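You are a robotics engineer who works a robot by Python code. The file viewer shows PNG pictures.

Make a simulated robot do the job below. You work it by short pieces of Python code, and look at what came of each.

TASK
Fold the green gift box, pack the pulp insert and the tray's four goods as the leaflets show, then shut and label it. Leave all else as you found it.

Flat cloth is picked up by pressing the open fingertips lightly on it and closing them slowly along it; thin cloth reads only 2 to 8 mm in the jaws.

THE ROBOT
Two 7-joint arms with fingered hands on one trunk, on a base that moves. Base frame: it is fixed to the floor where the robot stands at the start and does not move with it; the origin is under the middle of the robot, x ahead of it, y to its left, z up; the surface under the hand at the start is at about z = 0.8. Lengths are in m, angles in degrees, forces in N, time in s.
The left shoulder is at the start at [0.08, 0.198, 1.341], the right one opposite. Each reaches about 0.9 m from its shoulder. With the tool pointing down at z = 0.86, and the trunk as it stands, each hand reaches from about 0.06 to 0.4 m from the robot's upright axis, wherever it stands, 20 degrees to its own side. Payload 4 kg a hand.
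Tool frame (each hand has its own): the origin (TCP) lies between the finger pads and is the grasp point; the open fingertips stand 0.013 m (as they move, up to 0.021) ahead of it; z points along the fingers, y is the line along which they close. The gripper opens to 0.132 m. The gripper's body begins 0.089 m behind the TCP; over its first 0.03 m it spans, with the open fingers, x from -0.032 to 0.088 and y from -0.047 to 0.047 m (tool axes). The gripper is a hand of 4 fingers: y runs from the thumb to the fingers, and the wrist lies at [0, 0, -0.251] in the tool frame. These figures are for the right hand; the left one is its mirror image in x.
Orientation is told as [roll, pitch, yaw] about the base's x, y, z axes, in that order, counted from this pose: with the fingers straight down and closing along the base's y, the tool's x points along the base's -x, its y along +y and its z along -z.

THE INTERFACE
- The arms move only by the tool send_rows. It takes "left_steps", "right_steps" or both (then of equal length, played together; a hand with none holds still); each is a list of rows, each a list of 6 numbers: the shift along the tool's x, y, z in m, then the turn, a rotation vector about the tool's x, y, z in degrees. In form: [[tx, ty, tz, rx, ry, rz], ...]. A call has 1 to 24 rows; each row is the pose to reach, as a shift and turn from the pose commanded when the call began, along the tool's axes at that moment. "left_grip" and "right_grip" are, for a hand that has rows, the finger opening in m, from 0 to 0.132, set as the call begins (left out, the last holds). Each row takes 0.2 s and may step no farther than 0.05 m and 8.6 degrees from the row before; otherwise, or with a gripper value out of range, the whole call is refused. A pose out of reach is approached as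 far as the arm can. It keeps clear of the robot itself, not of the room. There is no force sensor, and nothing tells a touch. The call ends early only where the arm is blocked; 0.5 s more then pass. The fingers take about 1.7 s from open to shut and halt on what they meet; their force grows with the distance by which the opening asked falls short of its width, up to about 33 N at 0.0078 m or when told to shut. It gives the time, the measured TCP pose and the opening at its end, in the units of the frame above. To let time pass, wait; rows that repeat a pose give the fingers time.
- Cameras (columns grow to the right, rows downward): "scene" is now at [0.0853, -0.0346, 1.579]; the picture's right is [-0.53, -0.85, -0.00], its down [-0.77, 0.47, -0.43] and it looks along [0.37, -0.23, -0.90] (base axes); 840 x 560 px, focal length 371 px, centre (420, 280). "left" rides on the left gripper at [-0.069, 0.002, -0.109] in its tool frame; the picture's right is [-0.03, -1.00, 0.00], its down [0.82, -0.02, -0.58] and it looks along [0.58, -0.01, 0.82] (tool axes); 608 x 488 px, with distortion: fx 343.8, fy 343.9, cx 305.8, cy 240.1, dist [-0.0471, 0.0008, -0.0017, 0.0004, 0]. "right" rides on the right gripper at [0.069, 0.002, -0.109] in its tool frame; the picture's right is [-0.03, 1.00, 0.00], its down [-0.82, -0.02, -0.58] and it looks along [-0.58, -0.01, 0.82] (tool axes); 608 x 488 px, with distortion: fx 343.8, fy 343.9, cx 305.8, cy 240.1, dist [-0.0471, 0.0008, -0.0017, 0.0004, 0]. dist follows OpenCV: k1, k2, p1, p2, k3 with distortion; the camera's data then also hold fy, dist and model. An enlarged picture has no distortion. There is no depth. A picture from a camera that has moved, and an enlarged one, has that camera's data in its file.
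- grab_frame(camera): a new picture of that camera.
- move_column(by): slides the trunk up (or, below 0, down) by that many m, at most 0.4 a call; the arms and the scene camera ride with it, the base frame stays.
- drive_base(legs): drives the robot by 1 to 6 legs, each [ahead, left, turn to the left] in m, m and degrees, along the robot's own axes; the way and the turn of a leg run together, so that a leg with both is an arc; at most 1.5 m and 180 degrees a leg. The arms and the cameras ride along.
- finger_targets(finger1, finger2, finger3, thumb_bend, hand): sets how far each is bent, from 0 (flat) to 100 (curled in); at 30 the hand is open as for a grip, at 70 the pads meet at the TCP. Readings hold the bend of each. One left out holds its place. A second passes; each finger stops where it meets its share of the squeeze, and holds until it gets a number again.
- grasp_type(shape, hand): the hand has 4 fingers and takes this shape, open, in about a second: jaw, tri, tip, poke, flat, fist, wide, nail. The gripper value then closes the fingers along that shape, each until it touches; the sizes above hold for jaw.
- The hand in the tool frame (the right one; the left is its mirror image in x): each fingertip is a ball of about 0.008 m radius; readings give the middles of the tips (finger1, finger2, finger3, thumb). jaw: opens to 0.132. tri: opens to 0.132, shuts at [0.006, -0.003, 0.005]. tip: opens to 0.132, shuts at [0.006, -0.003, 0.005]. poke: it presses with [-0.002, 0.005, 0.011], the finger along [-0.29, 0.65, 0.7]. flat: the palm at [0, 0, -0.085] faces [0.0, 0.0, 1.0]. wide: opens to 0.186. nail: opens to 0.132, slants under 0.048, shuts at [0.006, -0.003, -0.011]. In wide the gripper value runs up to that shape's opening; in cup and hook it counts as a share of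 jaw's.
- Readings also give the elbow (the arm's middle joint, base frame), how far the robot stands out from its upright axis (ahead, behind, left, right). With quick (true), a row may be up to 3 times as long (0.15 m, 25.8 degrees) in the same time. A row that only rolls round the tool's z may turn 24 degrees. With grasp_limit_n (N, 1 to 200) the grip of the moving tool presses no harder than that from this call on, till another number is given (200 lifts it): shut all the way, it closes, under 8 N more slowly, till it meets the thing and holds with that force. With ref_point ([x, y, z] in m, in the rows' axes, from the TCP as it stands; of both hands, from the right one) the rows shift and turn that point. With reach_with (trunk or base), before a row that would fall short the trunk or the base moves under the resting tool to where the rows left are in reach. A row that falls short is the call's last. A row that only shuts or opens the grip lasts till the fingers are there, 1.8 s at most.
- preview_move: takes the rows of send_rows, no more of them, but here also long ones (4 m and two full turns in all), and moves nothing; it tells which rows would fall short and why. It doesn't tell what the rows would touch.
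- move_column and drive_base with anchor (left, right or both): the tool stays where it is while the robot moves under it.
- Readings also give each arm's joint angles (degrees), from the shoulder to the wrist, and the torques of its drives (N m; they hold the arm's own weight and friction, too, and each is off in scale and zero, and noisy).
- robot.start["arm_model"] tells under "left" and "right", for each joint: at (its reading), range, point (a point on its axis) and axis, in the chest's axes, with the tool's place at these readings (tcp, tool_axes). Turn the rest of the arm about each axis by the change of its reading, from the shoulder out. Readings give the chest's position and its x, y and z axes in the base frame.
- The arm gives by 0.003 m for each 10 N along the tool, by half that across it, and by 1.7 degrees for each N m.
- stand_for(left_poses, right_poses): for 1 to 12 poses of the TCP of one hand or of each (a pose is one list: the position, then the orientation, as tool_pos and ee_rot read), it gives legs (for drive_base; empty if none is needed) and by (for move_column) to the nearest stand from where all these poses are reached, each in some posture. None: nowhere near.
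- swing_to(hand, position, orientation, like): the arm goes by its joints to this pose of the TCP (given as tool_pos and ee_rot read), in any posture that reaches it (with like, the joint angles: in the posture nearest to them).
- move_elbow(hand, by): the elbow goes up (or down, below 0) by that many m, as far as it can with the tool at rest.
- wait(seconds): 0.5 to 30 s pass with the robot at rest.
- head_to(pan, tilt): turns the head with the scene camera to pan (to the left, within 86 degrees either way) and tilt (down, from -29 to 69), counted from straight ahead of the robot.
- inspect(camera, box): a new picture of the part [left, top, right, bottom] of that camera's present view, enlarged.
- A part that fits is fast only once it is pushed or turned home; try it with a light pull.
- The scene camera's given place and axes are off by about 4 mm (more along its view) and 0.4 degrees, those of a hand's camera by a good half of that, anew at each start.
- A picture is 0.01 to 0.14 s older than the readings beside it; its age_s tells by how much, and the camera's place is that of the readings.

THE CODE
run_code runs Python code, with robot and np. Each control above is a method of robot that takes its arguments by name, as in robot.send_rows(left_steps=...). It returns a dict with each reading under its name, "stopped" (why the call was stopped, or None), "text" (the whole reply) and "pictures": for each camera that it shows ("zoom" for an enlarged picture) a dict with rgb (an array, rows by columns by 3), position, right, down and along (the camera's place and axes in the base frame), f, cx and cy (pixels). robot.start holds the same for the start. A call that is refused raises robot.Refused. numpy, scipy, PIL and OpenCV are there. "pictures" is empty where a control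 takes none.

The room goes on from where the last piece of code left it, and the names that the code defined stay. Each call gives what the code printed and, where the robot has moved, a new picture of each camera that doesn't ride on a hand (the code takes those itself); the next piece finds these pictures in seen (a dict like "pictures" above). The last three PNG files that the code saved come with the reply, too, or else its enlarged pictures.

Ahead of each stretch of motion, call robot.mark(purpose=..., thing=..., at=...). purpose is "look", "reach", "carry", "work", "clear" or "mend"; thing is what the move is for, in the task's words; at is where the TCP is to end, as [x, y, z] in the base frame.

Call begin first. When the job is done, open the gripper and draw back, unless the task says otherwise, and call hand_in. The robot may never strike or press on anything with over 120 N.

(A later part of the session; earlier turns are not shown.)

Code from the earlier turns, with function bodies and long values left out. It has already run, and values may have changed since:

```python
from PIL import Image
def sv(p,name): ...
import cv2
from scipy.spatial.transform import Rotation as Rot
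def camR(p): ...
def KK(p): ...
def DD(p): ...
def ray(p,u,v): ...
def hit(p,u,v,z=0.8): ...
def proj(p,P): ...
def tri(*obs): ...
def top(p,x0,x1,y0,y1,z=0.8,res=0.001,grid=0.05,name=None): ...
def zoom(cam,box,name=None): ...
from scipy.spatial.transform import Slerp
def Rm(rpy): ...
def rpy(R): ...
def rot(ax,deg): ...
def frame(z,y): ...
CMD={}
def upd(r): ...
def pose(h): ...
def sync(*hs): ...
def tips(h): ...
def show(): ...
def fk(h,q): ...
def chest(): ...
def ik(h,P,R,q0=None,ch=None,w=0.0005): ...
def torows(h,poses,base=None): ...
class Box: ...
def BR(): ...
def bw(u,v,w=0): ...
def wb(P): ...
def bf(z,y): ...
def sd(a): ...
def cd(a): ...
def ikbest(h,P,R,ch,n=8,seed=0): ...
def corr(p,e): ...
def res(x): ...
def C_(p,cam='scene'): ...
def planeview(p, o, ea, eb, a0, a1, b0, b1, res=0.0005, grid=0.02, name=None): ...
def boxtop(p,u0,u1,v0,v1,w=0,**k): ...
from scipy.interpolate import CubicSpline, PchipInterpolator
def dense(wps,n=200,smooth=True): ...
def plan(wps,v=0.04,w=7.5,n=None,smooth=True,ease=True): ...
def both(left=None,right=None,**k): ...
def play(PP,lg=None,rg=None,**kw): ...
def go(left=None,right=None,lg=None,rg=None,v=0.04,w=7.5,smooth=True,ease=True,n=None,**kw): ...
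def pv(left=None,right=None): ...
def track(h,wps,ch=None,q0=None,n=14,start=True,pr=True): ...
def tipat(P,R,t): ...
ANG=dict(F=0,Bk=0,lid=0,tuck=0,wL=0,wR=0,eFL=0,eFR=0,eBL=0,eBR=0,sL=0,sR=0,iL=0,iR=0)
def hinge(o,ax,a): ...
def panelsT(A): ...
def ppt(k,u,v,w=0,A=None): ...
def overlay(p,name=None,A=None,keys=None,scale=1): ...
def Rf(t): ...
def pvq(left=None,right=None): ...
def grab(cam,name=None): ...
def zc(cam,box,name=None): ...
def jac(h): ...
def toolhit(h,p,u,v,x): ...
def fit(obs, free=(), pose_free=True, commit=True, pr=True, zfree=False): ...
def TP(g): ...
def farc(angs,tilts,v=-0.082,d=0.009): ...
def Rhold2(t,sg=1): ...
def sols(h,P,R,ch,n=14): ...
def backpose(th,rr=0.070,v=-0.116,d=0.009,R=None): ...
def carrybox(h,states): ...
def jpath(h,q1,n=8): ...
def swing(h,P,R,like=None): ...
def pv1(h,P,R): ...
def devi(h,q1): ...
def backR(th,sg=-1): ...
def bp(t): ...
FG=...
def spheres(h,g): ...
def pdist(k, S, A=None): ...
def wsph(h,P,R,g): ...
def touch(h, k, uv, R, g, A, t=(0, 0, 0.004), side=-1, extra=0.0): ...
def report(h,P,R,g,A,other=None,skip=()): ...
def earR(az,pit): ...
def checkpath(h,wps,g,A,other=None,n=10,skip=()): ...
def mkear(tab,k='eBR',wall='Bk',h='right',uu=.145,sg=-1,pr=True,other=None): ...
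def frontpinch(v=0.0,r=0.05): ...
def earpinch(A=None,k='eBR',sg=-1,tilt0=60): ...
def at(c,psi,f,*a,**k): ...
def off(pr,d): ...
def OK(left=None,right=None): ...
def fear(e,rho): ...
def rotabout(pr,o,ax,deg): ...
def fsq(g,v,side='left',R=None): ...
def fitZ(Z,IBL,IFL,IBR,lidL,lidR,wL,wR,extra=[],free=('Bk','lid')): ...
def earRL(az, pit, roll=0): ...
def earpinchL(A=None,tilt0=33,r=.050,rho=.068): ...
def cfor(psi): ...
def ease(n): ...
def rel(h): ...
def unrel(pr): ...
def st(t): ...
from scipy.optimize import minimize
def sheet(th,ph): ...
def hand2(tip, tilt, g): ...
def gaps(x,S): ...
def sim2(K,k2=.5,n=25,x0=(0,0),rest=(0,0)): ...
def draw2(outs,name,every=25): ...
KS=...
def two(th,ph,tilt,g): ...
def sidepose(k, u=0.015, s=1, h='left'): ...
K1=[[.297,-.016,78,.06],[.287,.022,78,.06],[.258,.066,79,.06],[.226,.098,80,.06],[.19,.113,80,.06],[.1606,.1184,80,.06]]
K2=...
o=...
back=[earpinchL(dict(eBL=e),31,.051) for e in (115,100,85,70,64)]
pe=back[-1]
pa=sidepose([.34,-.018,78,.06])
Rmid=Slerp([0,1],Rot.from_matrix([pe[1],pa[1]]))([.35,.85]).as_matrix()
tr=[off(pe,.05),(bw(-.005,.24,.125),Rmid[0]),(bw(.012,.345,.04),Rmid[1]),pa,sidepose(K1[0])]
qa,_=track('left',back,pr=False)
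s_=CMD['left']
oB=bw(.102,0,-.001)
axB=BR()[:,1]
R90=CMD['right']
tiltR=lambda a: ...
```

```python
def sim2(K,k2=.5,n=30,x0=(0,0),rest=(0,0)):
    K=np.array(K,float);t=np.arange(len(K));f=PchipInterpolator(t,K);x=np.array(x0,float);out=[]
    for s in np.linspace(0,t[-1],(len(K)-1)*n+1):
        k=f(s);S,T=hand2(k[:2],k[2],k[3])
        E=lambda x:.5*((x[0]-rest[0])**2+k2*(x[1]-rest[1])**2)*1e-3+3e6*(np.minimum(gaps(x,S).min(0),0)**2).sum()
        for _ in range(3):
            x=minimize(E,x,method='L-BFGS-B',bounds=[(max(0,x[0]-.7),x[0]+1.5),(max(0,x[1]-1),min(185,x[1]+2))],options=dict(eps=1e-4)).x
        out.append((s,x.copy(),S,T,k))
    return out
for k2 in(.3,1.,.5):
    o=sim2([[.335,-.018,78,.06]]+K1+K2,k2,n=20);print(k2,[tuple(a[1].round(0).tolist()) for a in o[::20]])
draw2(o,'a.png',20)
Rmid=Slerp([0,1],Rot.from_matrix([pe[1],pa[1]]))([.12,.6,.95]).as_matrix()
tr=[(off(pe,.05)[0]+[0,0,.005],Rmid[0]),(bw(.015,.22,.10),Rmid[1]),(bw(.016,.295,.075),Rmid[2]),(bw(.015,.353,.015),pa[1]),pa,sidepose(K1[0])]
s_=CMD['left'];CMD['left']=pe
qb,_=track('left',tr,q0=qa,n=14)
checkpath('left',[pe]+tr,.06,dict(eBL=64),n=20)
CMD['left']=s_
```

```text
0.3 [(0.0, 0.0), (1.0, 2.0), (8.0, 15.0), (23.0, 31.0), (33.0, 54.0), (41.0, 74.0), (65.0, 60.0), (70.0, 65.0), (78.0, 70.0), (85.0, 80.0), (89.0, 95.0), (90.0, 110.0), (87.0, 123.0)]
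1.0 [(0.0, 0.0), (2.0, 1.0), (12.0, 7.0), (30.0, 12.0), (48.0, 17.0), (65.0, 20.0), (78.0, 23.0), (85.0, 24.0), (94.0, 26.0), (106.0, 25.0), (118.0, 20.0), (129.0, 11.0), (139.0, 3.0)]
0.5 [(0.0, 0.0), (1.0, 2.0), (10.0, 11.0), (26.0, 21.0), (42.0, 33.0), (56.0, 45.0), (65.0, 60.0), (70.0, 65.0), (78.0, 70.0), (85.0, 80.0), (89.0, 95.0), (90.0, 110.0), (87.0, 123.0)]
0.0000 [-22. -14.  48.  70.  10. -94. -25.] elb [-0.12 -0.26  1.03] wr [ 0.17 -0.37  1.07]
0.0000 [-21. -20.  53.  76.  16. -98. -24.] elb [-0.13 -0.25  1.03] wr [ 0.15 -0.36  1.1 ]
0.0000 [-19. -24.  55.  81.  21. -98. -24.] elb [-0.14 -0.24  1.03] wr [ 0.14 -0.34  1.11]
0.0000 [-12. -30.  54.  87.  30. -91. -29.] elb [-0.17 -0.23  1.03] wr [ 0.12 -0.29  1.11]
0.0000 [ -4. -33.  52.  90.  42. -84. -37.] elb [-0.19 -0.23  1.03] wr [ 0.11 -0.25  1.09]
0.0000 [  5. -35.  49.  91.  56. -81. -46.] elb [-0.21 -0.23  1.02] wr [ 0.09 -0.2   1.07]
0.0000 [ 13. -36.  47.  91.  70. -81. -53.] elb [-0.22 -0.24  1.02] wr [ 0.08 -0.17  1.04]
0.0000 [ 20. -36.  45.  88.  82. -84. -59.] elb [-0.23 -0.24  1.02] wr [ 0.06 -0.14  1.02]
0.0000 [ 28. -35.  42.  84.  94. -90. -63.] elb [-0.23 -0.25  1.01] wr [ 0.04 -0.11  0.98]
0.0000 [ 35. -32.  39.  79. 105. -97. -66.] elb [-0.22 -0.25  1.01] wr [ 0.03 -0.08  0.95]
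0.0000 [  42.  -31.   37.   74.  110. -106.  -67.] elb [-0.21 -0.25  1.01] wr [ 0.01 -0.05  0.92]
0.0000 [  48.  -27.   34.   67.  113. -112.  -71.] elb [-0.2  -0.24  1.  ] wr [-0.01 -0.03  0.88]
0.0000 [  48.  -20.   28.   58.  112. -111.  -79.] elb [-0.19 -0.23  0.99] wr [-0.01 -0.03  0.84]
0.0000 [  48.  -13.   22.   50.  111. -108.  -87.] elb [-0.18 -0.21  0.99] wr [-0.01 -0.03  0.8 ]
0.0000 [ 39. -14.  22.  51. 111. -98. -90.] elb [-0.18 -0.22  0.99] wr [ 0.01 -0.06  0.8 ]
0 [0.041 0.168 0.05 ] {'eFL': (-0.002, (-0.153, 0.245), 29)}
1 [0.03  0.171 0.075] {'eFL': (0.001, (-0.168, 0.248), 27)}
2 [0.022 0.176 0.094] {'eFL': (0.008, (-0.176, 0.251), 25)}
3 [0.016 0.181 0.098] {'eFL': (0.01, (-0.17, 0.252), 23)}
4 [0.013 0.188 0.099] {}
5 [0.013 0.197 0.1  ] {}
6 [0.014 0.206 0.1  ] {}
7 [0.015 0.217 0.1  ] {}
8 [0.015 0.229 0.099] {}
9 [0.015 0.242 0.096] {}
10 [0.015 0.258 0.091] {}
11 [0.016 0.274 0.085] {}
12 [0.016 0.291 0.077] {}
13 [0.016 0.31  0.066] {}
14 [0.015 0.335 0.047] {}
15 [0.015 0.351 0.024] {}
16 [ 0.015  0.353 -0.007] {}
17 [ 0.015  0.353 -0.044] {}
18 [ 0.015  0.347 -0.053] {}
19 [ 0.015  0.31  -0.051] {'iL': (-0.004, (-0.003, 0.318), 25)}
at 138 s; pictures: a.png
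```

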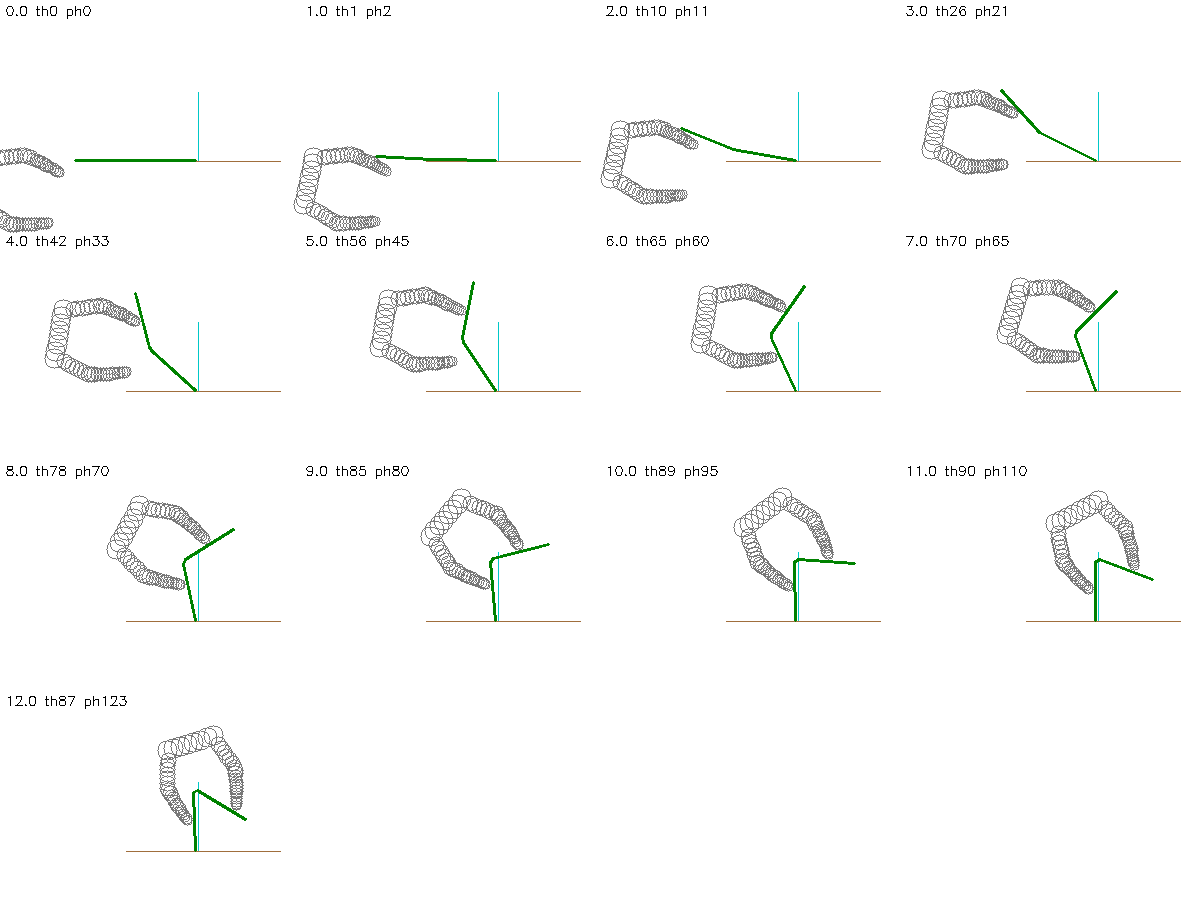

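```python
def delay(h,wps,n,start,end=None,**k):
    end=end or n
    ps=plan([CMD[h]]+list(wps),n=end-start,**k);assert len(ps)==end-start,(len(ps),end-start)
    return [CMD[h]]*start+ps+[ps[-1]]*(n-end)
pa=sidepose([.335,-.021,78,.06])
b1=[earpinchL(dict(eBL=e),31,.051) for e in (125,118,111,104,97,90,83)]
tr=[earpinchL(dict(eBL=72),31,.051),pe,(off(pe,.05)[0]+[0,0,.005],Rmid[0]),(bw(.015,.22,.10),Rmid[1]),(bw(.016,.295,.075),Rmid[2]),(bw(.015,.35,.015),pa[1]),pa]
if OK(left=b1+tr):
    robot.mark(purpose='clear',thing='back-left ear of the box',at=[float(x) for x in tr[2][0]])
    r=play(dict(left=b1))
    if not r['stopped']:
        robot.mark(purpose='reach',thing='left side wall of the box',at=[float(x) for x in pa[0]])
        L=plan([CMD['left']]+tr,v=.03,w=7.5);print(len(L))
        r=play(dict(left=L,right=delay('right',[tiltR(80),tiltR(68)],len(L),9,min(len(L),17))),lg=.06)
        ANG.update(eBL=64,Bk=68)
    show()
    Z=zc('scene',[180,90,620,384]);overlay(Z,'a.png');overlay(grab('left'),'b.png',keys=['sL','iL','eBL','eFL']);grab('right','c.png')
```

```text
every row is in reach
20
left [ 0.1517 -0.2146  0.7483] [78.0, 0.0, -138.2] grip 0.0599 err [-0.0019  0.0031  0.0016] q [47.9, -13.1, 24.1, 46.4, 111.1, -108.0, -88.7]
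right [ 0.5013 -0.5265  0.8635] [8.0, 41.0, -146.2] grip 0.0 err [ 0.0012  0.0004 -0.0002] q [-3.7, 24.2, 42.1, 15.9, 30.4, -50.2, 67.9]
base [-0.2687, -0.427, 0.4] chest [-0.2684, -0.4272, 1.3171] stopped None t 143.9
at 144 s; pictures: scene, a.png, b.png, c.png
```

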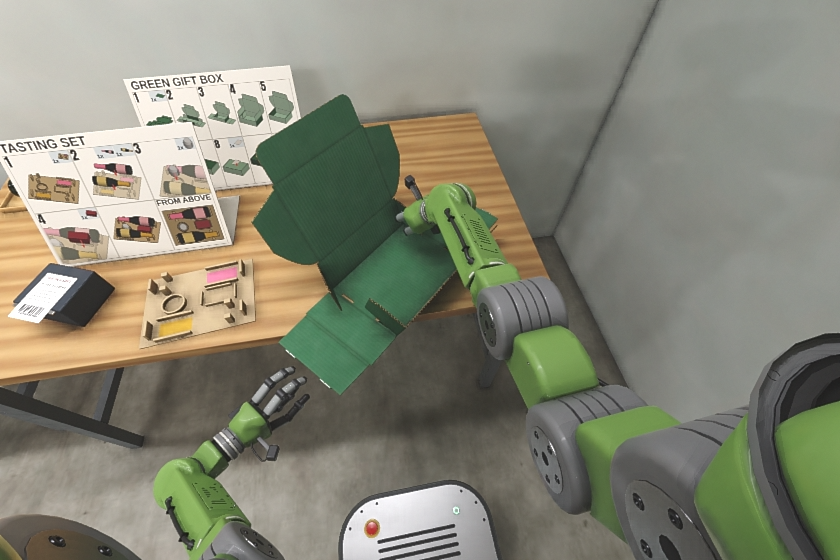

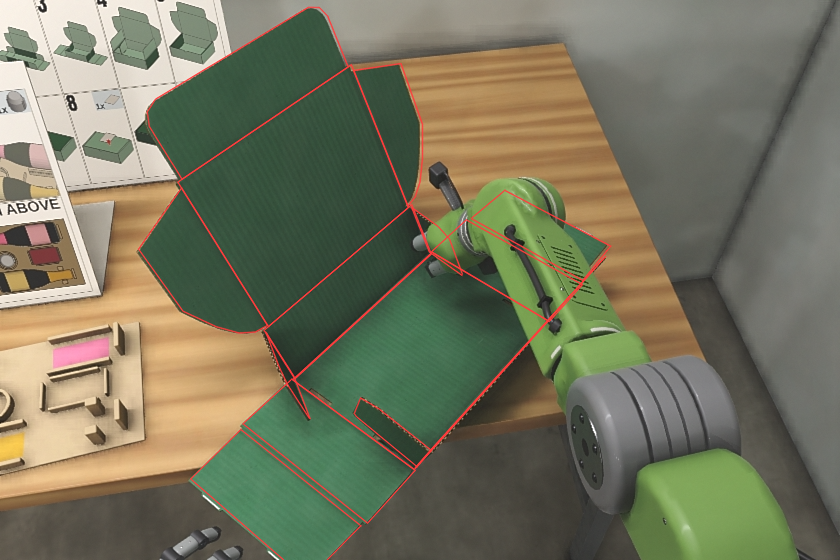

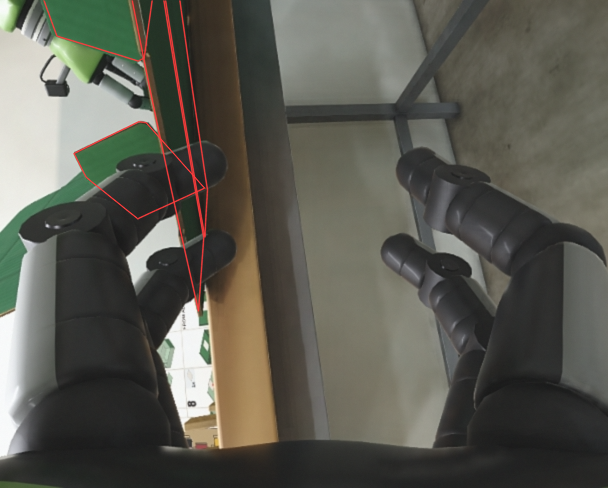

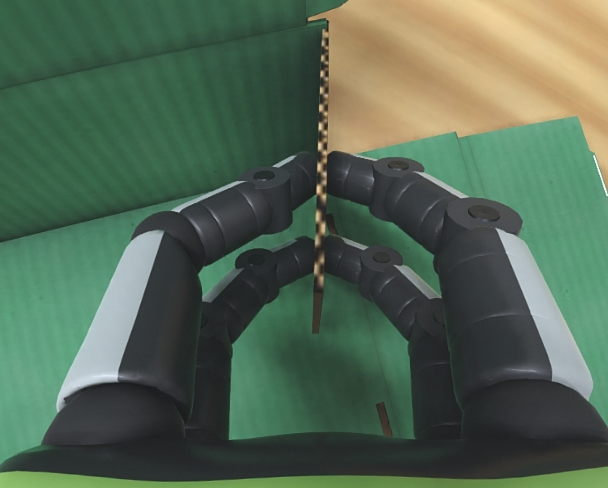

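```python
W=[sidepose(k) for k in [[.30,-.019,78,.06]]+K1[1:4]]
if OK(left=W):
    robot.mark(purpose='work',thing='left side wall of the box',at=[float(x) for x in W[-1][0]])
    go(left=W,v=.018)
    show();ANG.update(sL=42,iL=33)
    Z=zc('scene',[200,170,500,370]);overlay(Z,'a.png');PLc=grab('left');overlay(PLc,'b.png',keys=['sL','iL','eBL','eFL']);PRc=grab('right');overlay(PRc,'c.png')
```

```text
every row is in reach
left [ 0.2252 -0.2969  0.8685] [80.2, 0.2, -138.0] grip 0.0595 err [-0.0022  0.0027  0.0032] q [25.0, -28.3, 37.9, 68.5, 108.1, -85.1, -74.9]
right [ 0.4995 -0.5255  0.8641] [8.0, 41.1, -146.3] grip 0.0 err [-0.0006  0.0014  0.0004] q [-3.7, 24.3, 42.0, 15.9, 30.3, -50.1, 68.2]
base [-0.2687, -0.427, 0.4] chest [-0.2683, -0.4276, 1.3171] stopped None t 146.5
at 147 s; pictures: scene, a.png, b.png, c.png
```

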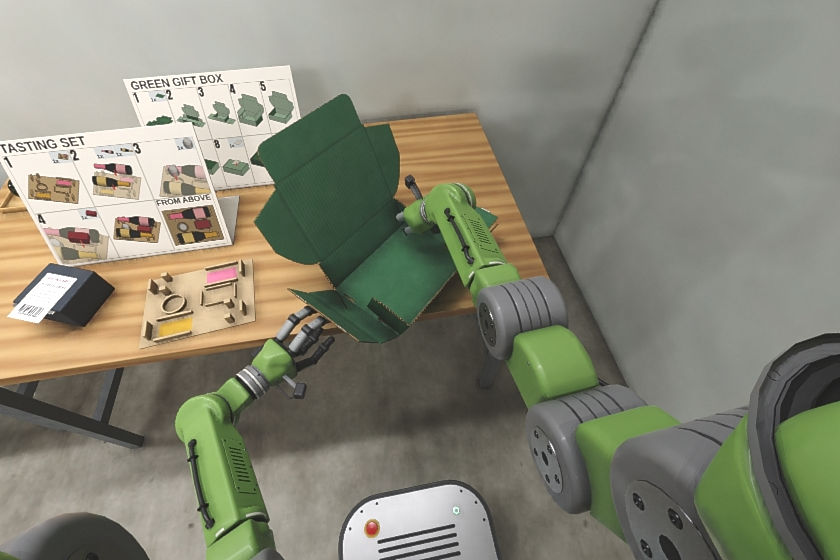

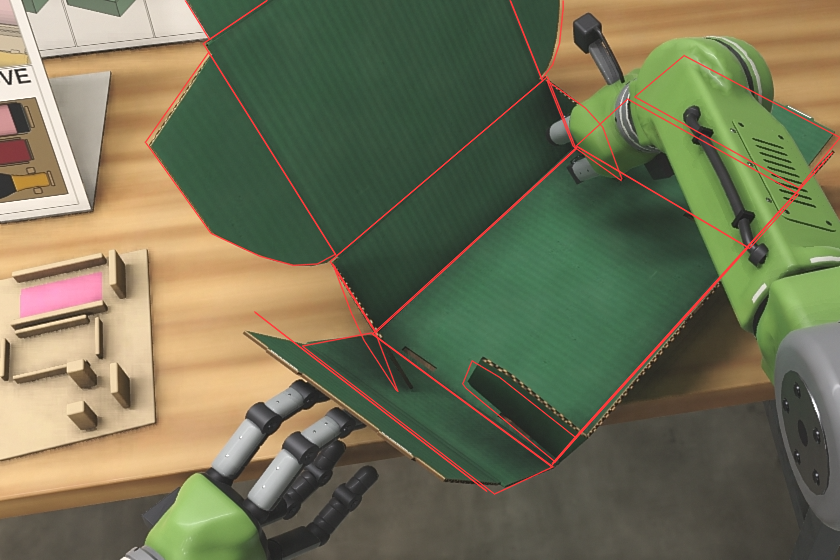

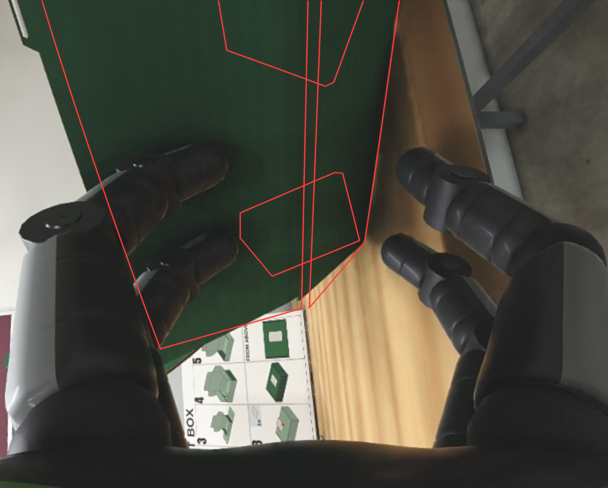

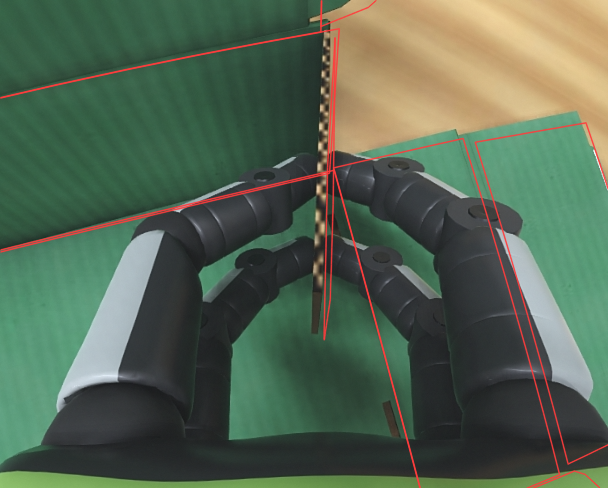

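```python
obs=[(Z,'iL',(.096,.3115,0),(247,332)),(Z,'iL',(-.096,.3115,0),(447,479)),(Z,'base',(.102,.1375),(378,334)),(Z,'base',(-.102,.1375),(555,463)),(Z,'Bk',(.186,.1375),(333,263)),(Z,'wL',(.353,.2035),(149,145)),(Z,'Bk',(.186,-.1375),(549,79)),
(PLc,'sL',(.1035,.2235,-.0025),(299,297)),(PLc,'iL',((.096,.3115,-.0025),(-.096,.3115,-.0025)),(67,120)),(PLc,'iL',((.096,.3115,-.0025),(-.096,.3115,-.0025)),(90,180))]
fit(obs,free=('sL','iL','Bk'),commit=False)
fit(obs,free=('sL','iL','Bk'),commit=False,zfree=True)
Z2=zc('scene',[270,260,430,367],'a.png')
```

```text
c [ 0.3734 -0.489   0.8025] psi 42.6 {'sL': 48.4, 'iL': 11.8, 'Bk': 68.0} res mm [-0.7 -2.2 -2.6  0.3  0.2  0.2  3.5  1.1  0.4  0.8 -0.1  0.8 -0.8 -1.7  0.7 -0.2 -0.1  0.5]
c [ 0.3736 -0.489   0.8021] psi 42.6 {'sL': 48.7, 'iL': 11.1, 'Bk': 67.9} res mm [-0.7 -2.3 -2.7  0.2  0.2  0.2  3.4  1.1  0.4  0.9 -0.1  0.9 -0.9 -1.6  0.7 -0.4 -0.4  0.2]
at 147 s; pictures: a.png
```

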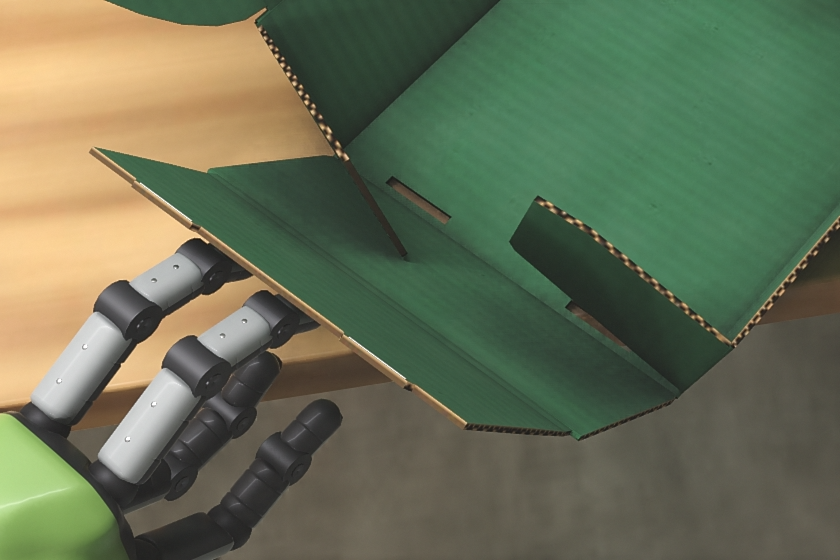

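```python
fit(obs,free=('sL','iL','Bk'),pr=False)
def sim2(K,k2=.5,n=30,x0=(0,0),rest=(0,0),stop=92):
    K=np.array(K,float);t=np.arange(len(K));f=PchipInterpolator(t,K);x=np.array(x0,float);out=[]
    for s in np.linspace(0,t[-1],(len(K)-1)*n+1):
        k=f(s);S,T=hand2(k[:2],k[2],k[3])
        E=lambda x:.5*((x[0]-rest[0])**2+k2*(x[1]-rest[1])**2)*1e-3+3e6*(np.minimum(gaps(x,S).min(0),0)**2).sum()
        for _ in range(3):
            x=minimize(E,x,method='L-BFGS-B',bounds=[(max(0,x[0]-.7),min(stop,x[0]+1.5)),(max(0,x[1]-1),min(185,x[1]+2))],options=dict(eps=1e-4)).x
        out.append((s,x.copy(),S,T,k))
    return out
KA=[[.2,.124,78,.06],[.165,.139,74,.06],[.127,.141,67,.06]]
KB=[[.106,.128,50,.06],[.096,.113,40,.06],[.0905,.097,33,.06],[.0855,.078,26,.06],[.083,.064,19,.06]]
for k2 in(.5,1.6,1.):
    o=sim2([K1[3]]+KA+KB,k2,n=20,x0=(48,20));print(k2,[tuple(a[1].round(0).tolist()) for a in o[::20]])
draw2(o,'a.png',20)
W=[sidepose(k) for k in KA]
print(OK(left=W+[sidepose(k) for k in KB],right=[tiltR(77),tiltR(86)]))
for k in KB: print(report('left',*sidepose(k),.06,dict(Bk=86,sL=90,iL=90),wsph('right',*tiltR(86),0),('sL','iL')))
```

```text
0.5 [(46.0, 22.0), (49.0, 48.0), (64.0, 47.0), (86.0, 33.0), (88.0, 54.0), (88.0, 72.0), (88.0, 91.0), (89.0, 111.0), (87.0, 123.0)]
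1.6 [(48.0, 17.0), (63.0, 15.0), (76.0, 20.0), (90.0, 24.0), (92.0, 45.0), (92.0, 66.0), (92.0, 87.0), (89.0, 111.0), (87.0, 123.0)]
1.0 [(48.0, 17.0), (59.0, 24.0), (71.0, 31.0), (86.0, 33.0), (92.0, 45.0), (92.0, 66.0), (92.0, 87.0), (89.0, 111.0), (87.0, 123.0)]
every row is in reach
True
{'eBL': (-0.006, (0.179, 0.221), 14), 'hand': 0.14}
{'eBL': (-0.008, (0.177, 0.22), 14), 'eFL': (0.011, (-0.133, 0.254), 33), 'hand': 0.131}
{'eBL': (-0.009, (0.171, 0.219), 14), 'eFL': (0.008, (-0.124, 0.251), 33), 'hand': 0.126}
{'eBL': (-0.011, (0.168, 0.219), 15), 'eFL': (0.005, (-0.114, 0.247), 33), 'hand': 0.121}
{'eBL': (-0.012, (0.171, 0.22), 16), 'eFL': (0.004, (-0.108, 0.245), 33), 'hand': 0.118}
at 147 s; pictures: scene, a.png
```

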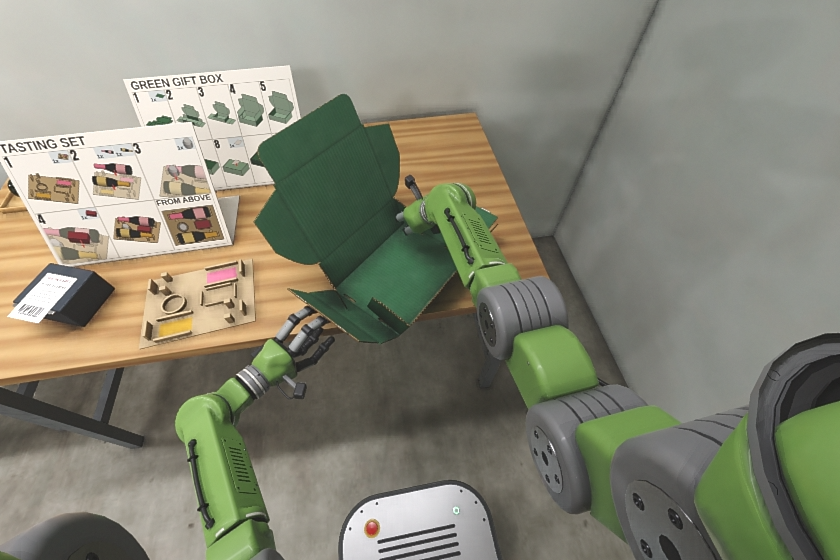

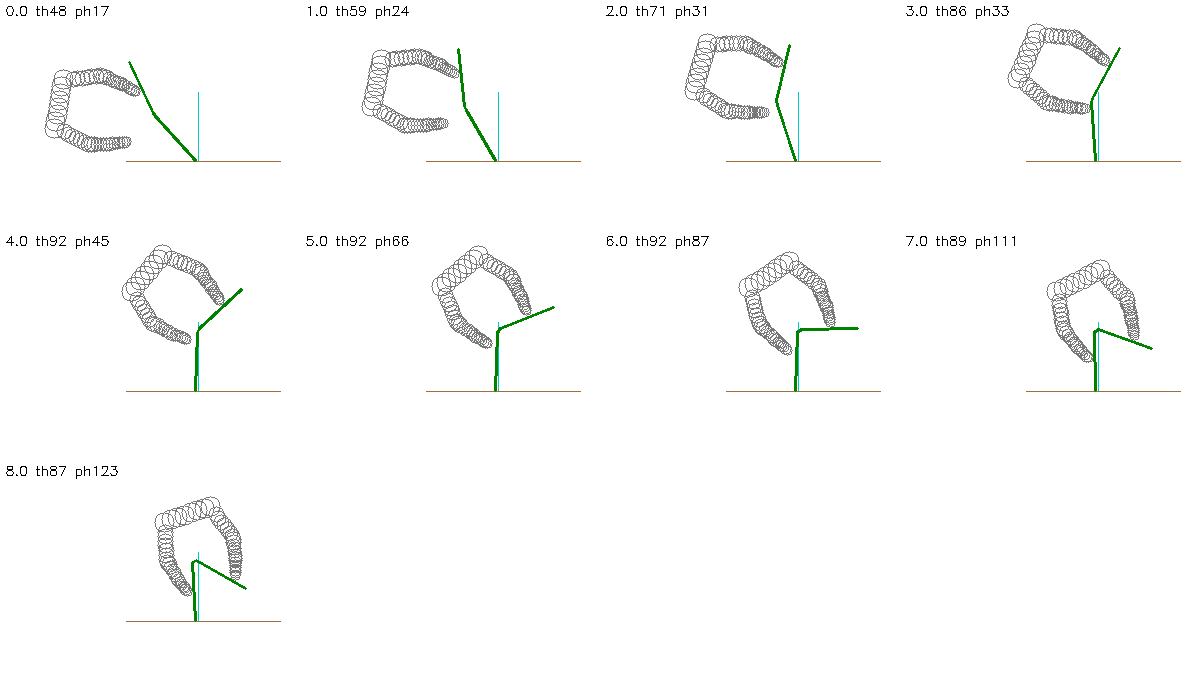

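```python
robot.mark(purpose='work',thing='left side wall of the box',at=[float(x) for x in W[-1][0]])
L=plan([CMD['left']]+W,v=.016);print(len(L))
play(dict(left=L,right=delay('right',[tiltR(77),tiltR(86)],len(L),2)))
show();ANG.update(sL=88,iL=28,Bk=86,eBL=90)
Z=zc('scene',[200,170,500,370]);overlay(Z,'a.png');PLc=grab('left');overlay(PLc,'b.png',keys=['sL','iL','eBL','eFL']);Z2=zc('scene',[270,240,430,347],'c.png')
```

```text
8
left [ 0.2834 -0.3676  0.9136] [67.4, 0.0, -137.2] grip 0.0601 err [-0.0022  0.0039  0.0019] q [5.7, -29.2, 49.5, 73.6, 79.2, -68.3, -51.3]
right [ 0.4864 -0.5378  0.849 ] [3.1, 58.8, -150.1] grip 0.0 err [-0.0007  0.0007 -0.0004] q [1.2, 13.4, 35.8, 30.2, 56.5, -37.6, 40.9]
base [-0.2686, -0.427, 0.4] chest [-0.2682, -0.4277, 1.3171] stopped None t 148.6
at 149 s; pictures: scene, a.png, b.png, c.png
```

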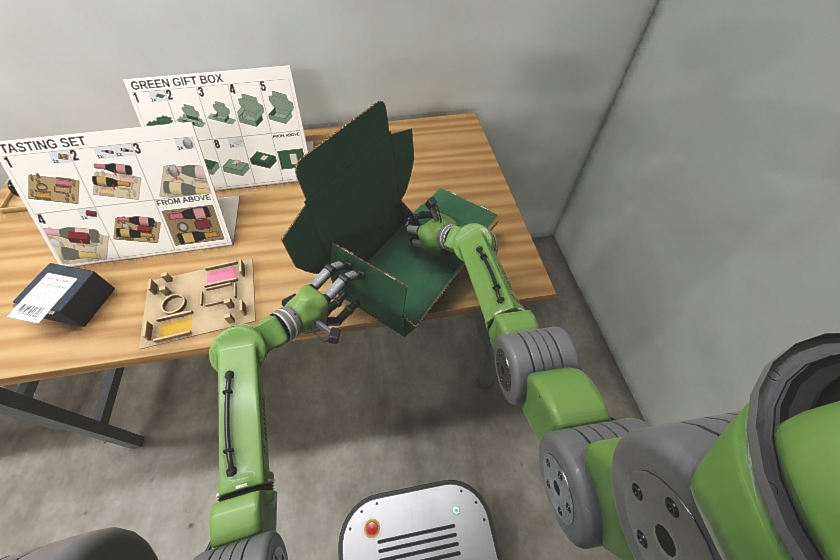

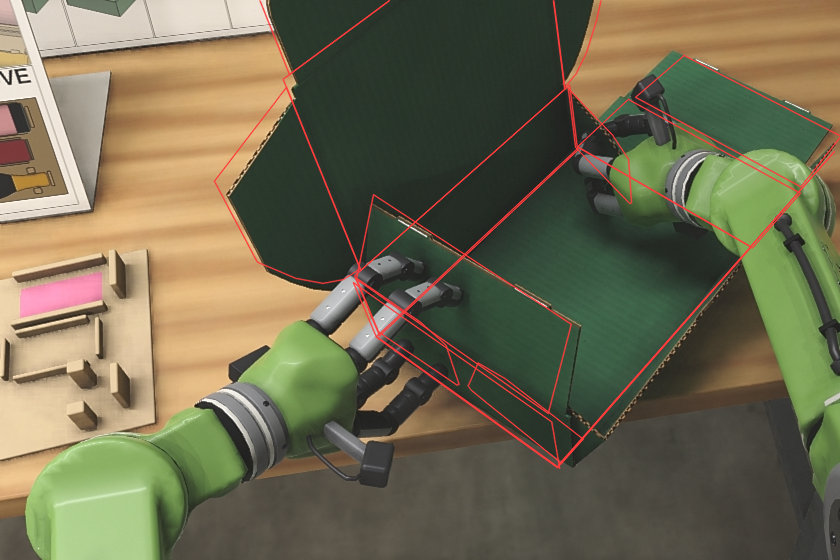

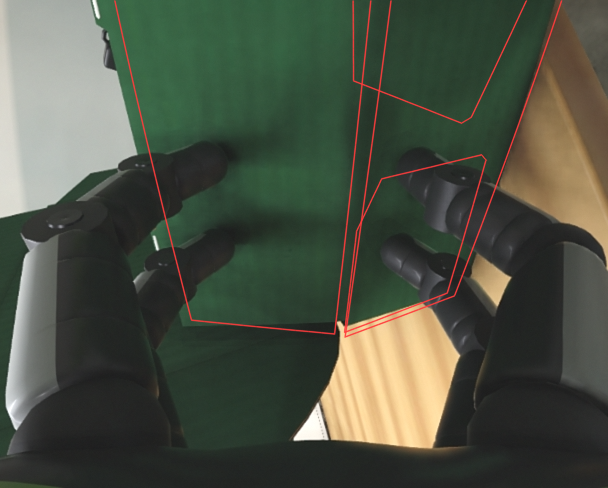

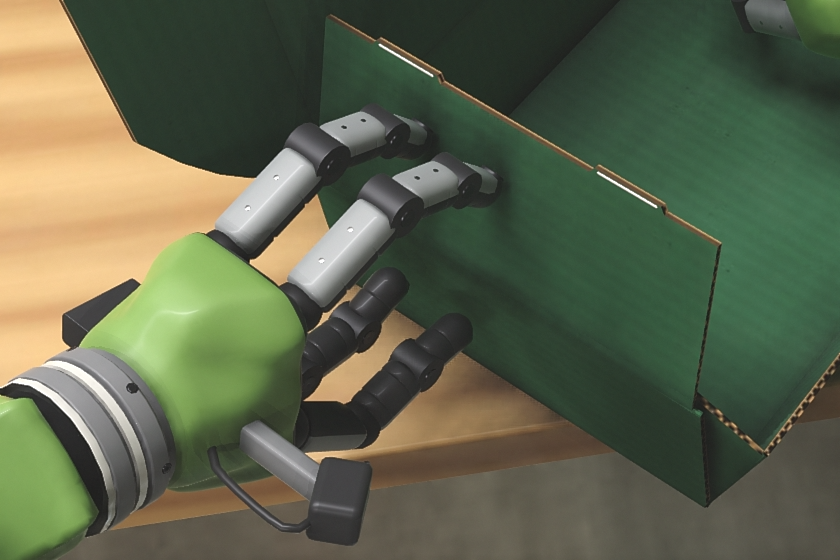

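```python
obs=[(Z2,'iL',(.096,.3115,-.001),(330,15)),(Z2,'iL',(-.096,.3115,-.001),(720,245)),(Z2,'sL',(-.1035,.2235,-.0025),(694,410)),(Z2,'sL',(-.1035,.1405,-.0025),(706,506)),(Z2,'F',(-.185,.1375,-.001),(767,455)),
(Z,'iR',(.096,-.3115),(672,51)),(Z,'wL',(.353,.2035),(228,195)),(Z,'Bk',(.186,-.1375),(566,86)),(Z,'F',((-.185,.1375),(-.185,-.1375)),(700,330)),
(PLc,'iL',(.096,.3115,-.0025),(183,325)),(PLc,'sL',(.1035,.2235,-.0025),(345,324)),(PLc,'sL',((.1035,.1405,-.0025),(-.1035,.1405,-.0025)),(545,30))]
fit(obs,free=('sL','iL','Bk','F'),commit=False,zfree=True)
fit(obs,free=('sL','iL','Bk','F'))
overlay(Z2,'a.png');overlay(Z,'b.png');overlay(PLc,'c.png',keys=['sL','iL','wL'])
print(wb(tips('left')).round(4))
```

```text
c [ 0.3751 -0.493   0.801 ] psi 45.4 {'sL': 91.2, 'iL': 16.2, 'Bk': 87.0, 'F': 65.2} res mm [-0.7 -1.5 -0.9 -1.5  2.2  1.5 -0.5  1.2  2.2  2.3  1.1  0.4  0.7 -0.6 -0.5 -1.2  3.2  0.3  0.5  1.2  0.2 -0.2]
c [ 0.374  -0.4929  0.8025] psi 45.4 {'sL': 91.1, 'iL': 16.9, 'Bk': 87.1, 'F': 65.4} res mm [-0.7 -1.7 -0.5 -1.6  2.1  2.  -0.5  1.6  2.2  2.4  1.1 -0.   0.6 -0.3 -0.4 -1.4  3.3 -1.2  0.6  0.5  1.  -0. ]
[[0.007  0.1329 0.1437]
 [0.0426 0.1325 0.1452]
 [0.0438 0.162  0.0747]
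 [0.0072 0.163  0.0741]]
at 149 s; pictures: a.png, b.png, c.png
```

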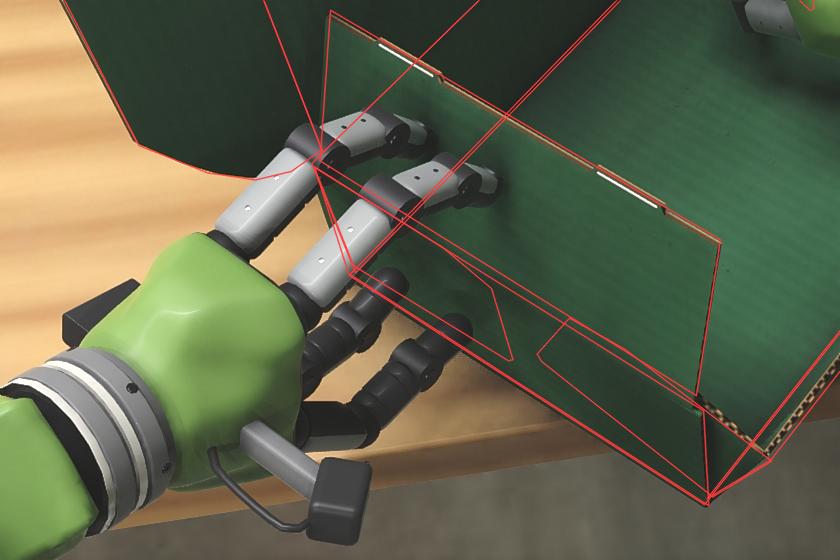

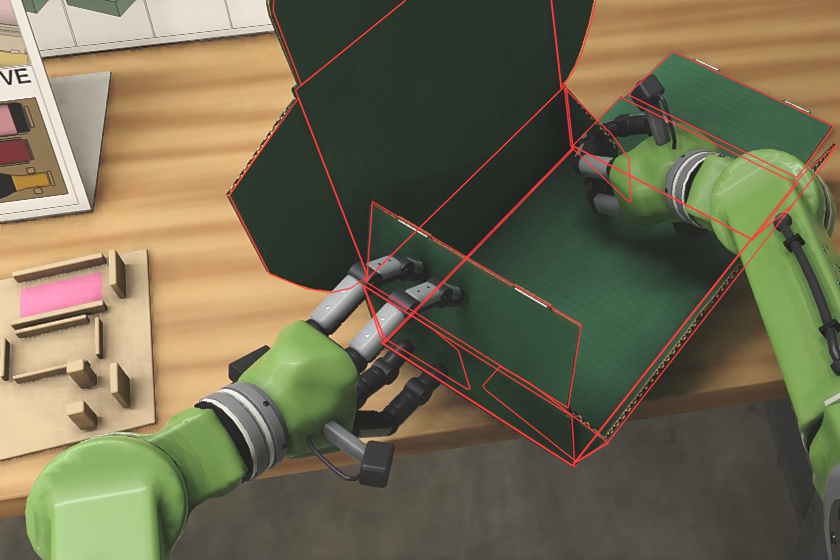

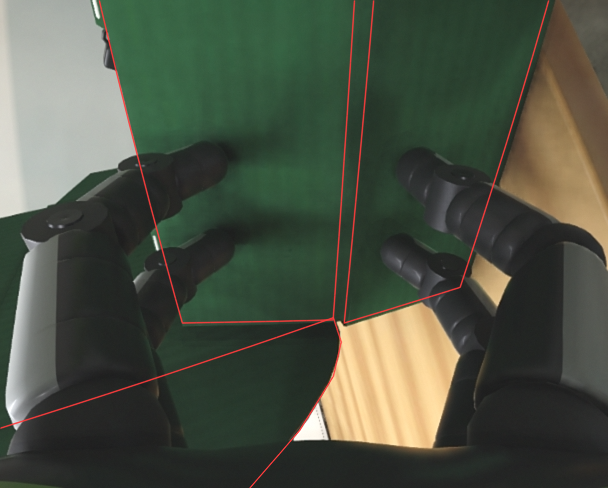

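```python
KB=[[.106,.129,52,.06],[.094,.113,41,.06],[.087,.097,33,.06],[.081,.078,26,.06]]
W=[sidepose(k,.026) for k in KB]
for w_ in W: print(report('left',*w_,.06,dict(iL=90),None,('sL','iL')))
if OK(left=W):
    robot.mark(purpose='work',thing='left inner wall of the box',at=[float(x) for x in W[-1][0]])
    go(left=W,v=.014,w=6)
    show();ANG.update(sL=90,iL=110,F=84)
    Z=zc('scene',[200,170,500,370]);overlay(Z,'a.png');PLc=grab('left');overlay(PLc,'b.png',keys=['sL','iL','eBL','eFL']);Z2=zc('scene',[290,240,450,347],'c.png')
```

```text
{'eBL': (0.004, (0.171, 0.199), 11)}
{'eBL': (0.002, (0.165, 0.199), 11)}
{'eBL': (0.001, (0.155, 0.234), 33)}
{'eBL': (-0.001, (0.144, 0.234), 33)}
every row is in reach
left [ 0.309  -0.3909  0.873 ] [26.4, 0.0, -134.4] grip 0.0601 err [-0.0006  0.0019  0.0041] q [-11.3, -11.2, 61.7, 51.0, 43.0, -95.0, -4.7]
right [ 0.4879 -0.5379  0.8489] [3.1, 58.8, -150.2] grip 0.0 err [ 0.0008  0.0006 -0.0005] q [1.2, 13.4, 35.8, 30.2, 56.5, -37.5, 40.9]
base [-0.2686, -0.427, 0.4] chest [-0.2694, -0.428, 1.3175] stopped None t 150.7
at 151 s; pictures: scene, a.png, b.png, c.png
```

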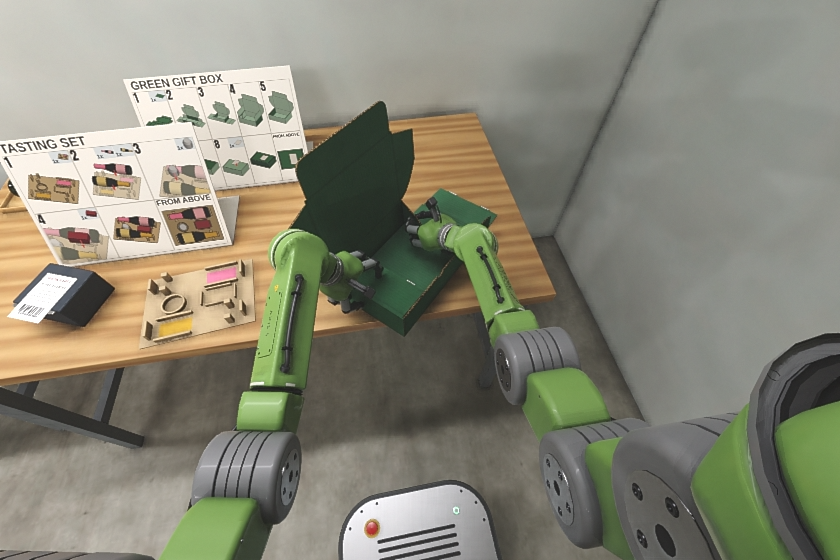

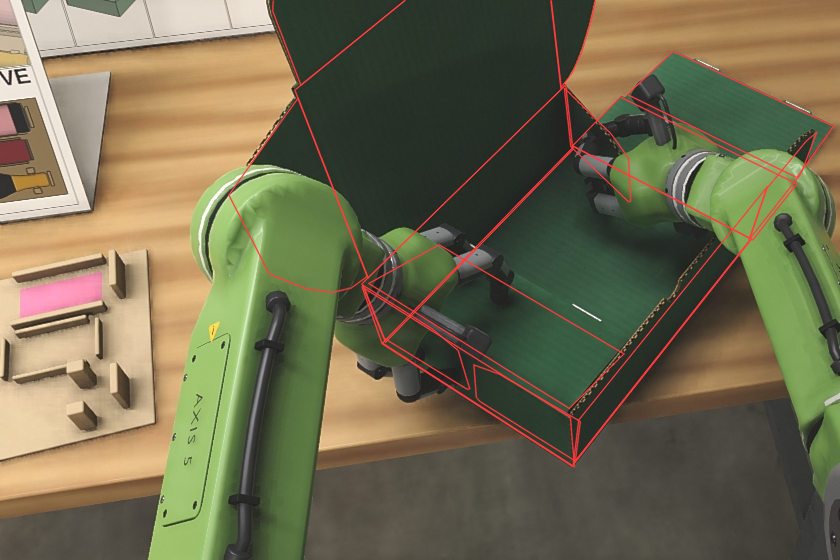

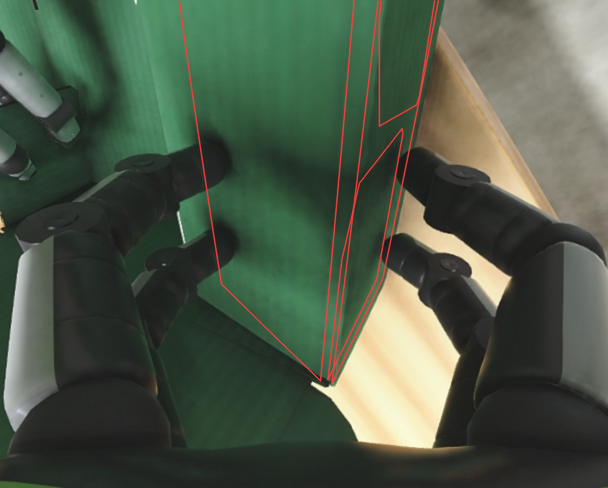

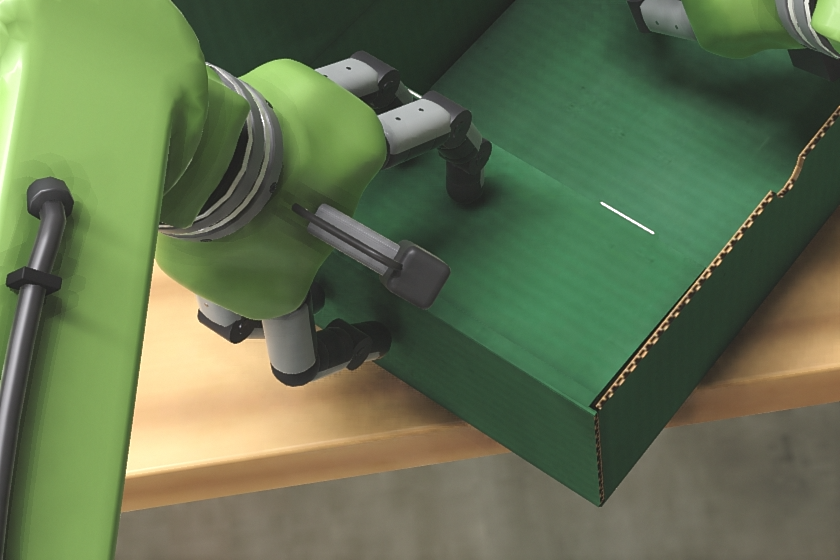

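```python
obs=[(Z2,'iL',(-.038,.3115,-.0025),(602,203)),(Z2,'iL',(-.072,.3115,-.0025),(654,233)),(Z2,'sL',(-.1035,.2235,-.0025),(595,412)),(Z2,'sL',(-.1035,.1405,-.0025),(600,505)),(Z2,'F',((-.185,.1375,-.001),(-.185,-.1375,-.001)),(700,277)),(Z2,'F',((-.185,.1375,-.001),(-.185,-.1375,-.001)),(830,122)),
(Z,'iR',(.096,-.3115),(671,51)),(Z,'Bk',(.186,-.1375),(566,86)),(Z,'lid',(.386,.1305),(295,88)),
(PLc,'iL',(.096,.3115,-.0025),(197,293)),(PLc,'sL',(.1035,.2235,-.0025),(333,385)),(PLc,'sL',((.1035,.1405,-.0025),(-.1035,.1405,-.0025)),(440,30))]
fit(obs,free=('sL','iL','Bk','F'),commit=False,zfree=True)
fit(obs,free=('sL','iL','Bk','F'))
print(wb(tips('left')).round(4),wb(CMD['left'][0]).round(4),wb(pose('left')[0]).round(4))
for th,ph,ti,g in [(90,115,24,.06),(90,122,20,.06),(89,140,10,.045),(89,150,6,.035),(89,152,6,.035),(90,160,3,.027),(90,172,0,.018)]:
    t,s,r=two(th,ph,ti,g);print(th,ph,ti,g,t.round(4),'s %.3f r %.3f'%(s,r),hand2(t,ti,g)[1].round(4))
```

```text
c [ 0.3746 -0.4928  0.8022] psi 45.5 {'sL': 92.0, 'iL': 99.8, 'Bk': 87.2, 'F': 89.9} res mm [-3.6 -1.   1.8  2.2  0.7 -0.1  0.1  1.6 -0.7  0.7  1.1 -0.4 -1.1 -1.5 -0.1  1.4 -0.2  1.  -1.3 -0.9  0.9]
c [ 0.3744 -0.4928  0.8025] psi 45.5 {'sL': 92.0, 'iL': 99.8, 'Bk': 87.2, 'F': 89.9} res mm [-3.6 -1.   1.8  2.2  0.8 -0.1  0.2  1.7 -0.7  0.7  1.1 -0.5 -1.1 -1.6 -0.1  1.4 -0.3  1.  -1.3 -0.7  0.8]
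[[0.0088 0.0823 0.0834]
 [0.0447 0.0814 0.0837]
 [0.0447 0.1497 0.0498]
 [0.0081 0.1496 0.0489]] [0.026  0.1163 0.0664] [0.0269 0.118  0.0705]
90 115 24 0.06 [0.0833 0.0723] s 0.052 r 0.044 [0.1188 0.062 ]
90 122 20 0.06 [0.0813 0.0635] s 0.056 r 0.040 [0.1175 0.0557]
89 140 10 0.045 [0.0951 0.0527] s 0.050 r 0.044 [0.1239 0.0526]
89 150 6 0.035 [0.105  0.0522] s 0.043 r 0.049 [0.1285 0.0545]
89 152 6 0.035 [0.1049 0.049 ] s 0.045 r 0.046 [0.1285 0.0513]
90 160 3 0.027 [0.1122 0.0527] s 0.036 r 0.052 [0.1315 0.0563]
90 172 0 0.018 [0.1215 0.067 ] s 0.017 r 0.068 [0.1359 0.0714]
at 151 s; pictures: none, as the robot has not moved
```

```python
def tcppose(v,w,tilt,u=.026,s=1,h='left'):
    z=np.array([0,-s*sd(tilt),-cd(tilt)]);x=np.array([1.,0,0])*(1 if h=='left' else -1)
    return bw(u,s*v,w),BR()@np.array([x,np.cross(z,x),z]).T
W1=[tcppose(.1175,.058,21,.025),tcppose(.119,.052,16,.024)];W2=[tcppose(.127,.049,10,.022),tcppose(.1285,.045,5,.02),tcppose(.1285,.044,3,.02)]
for w_ in W2: print(report('left',*w_,.04,dict(iL=150),None,('sL','iL','eBL','eFL')))
if OK(left=W1+W2):
    play(dict(left=W1));play(dict(left=W2),lg=.035)
    show();ANG.update(sL=90,iL=150)
    PLc=grab('left');overlay(PLc,'b.png',keys=['sL','iL']);Z2=zc('scene',[290,240,450,347],'c.png');print(wb(tips('left')).round(4))
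```

```text
{}
{}
{}
every row is in reach
left [ 0.3068 -0.3908  0.8814] [9.1, 0.8, -133.6] grip 0.0502 err [ 0.0101 -0.0023  0.0349] q [-16.3, 4.6, 60.9, 34.2, 39.8, -111.4, 8.8]
right [ 0.4867 -0.5385  0.848 ] [3.0, 58.9, -150.4] grip 0.0 err [-0.0004  0.     -0.0014] q [1.1, 14.4, 34.8, 29.7, 56.8, -37.1, 40.5]
base [-0.2685, -0.427, 0.4] chest [-0.2729, -0.4279, 1.3181] stopped None t 152.7
[[0.0082 0.0776 0.0817]
 [0.0439 0.0775 0.0814]
 [0.0432 0.1476 0.0685]
 [0.007  0.1484 0.0685]]
at 153 s; pictures: scene, b.png, c.png
```

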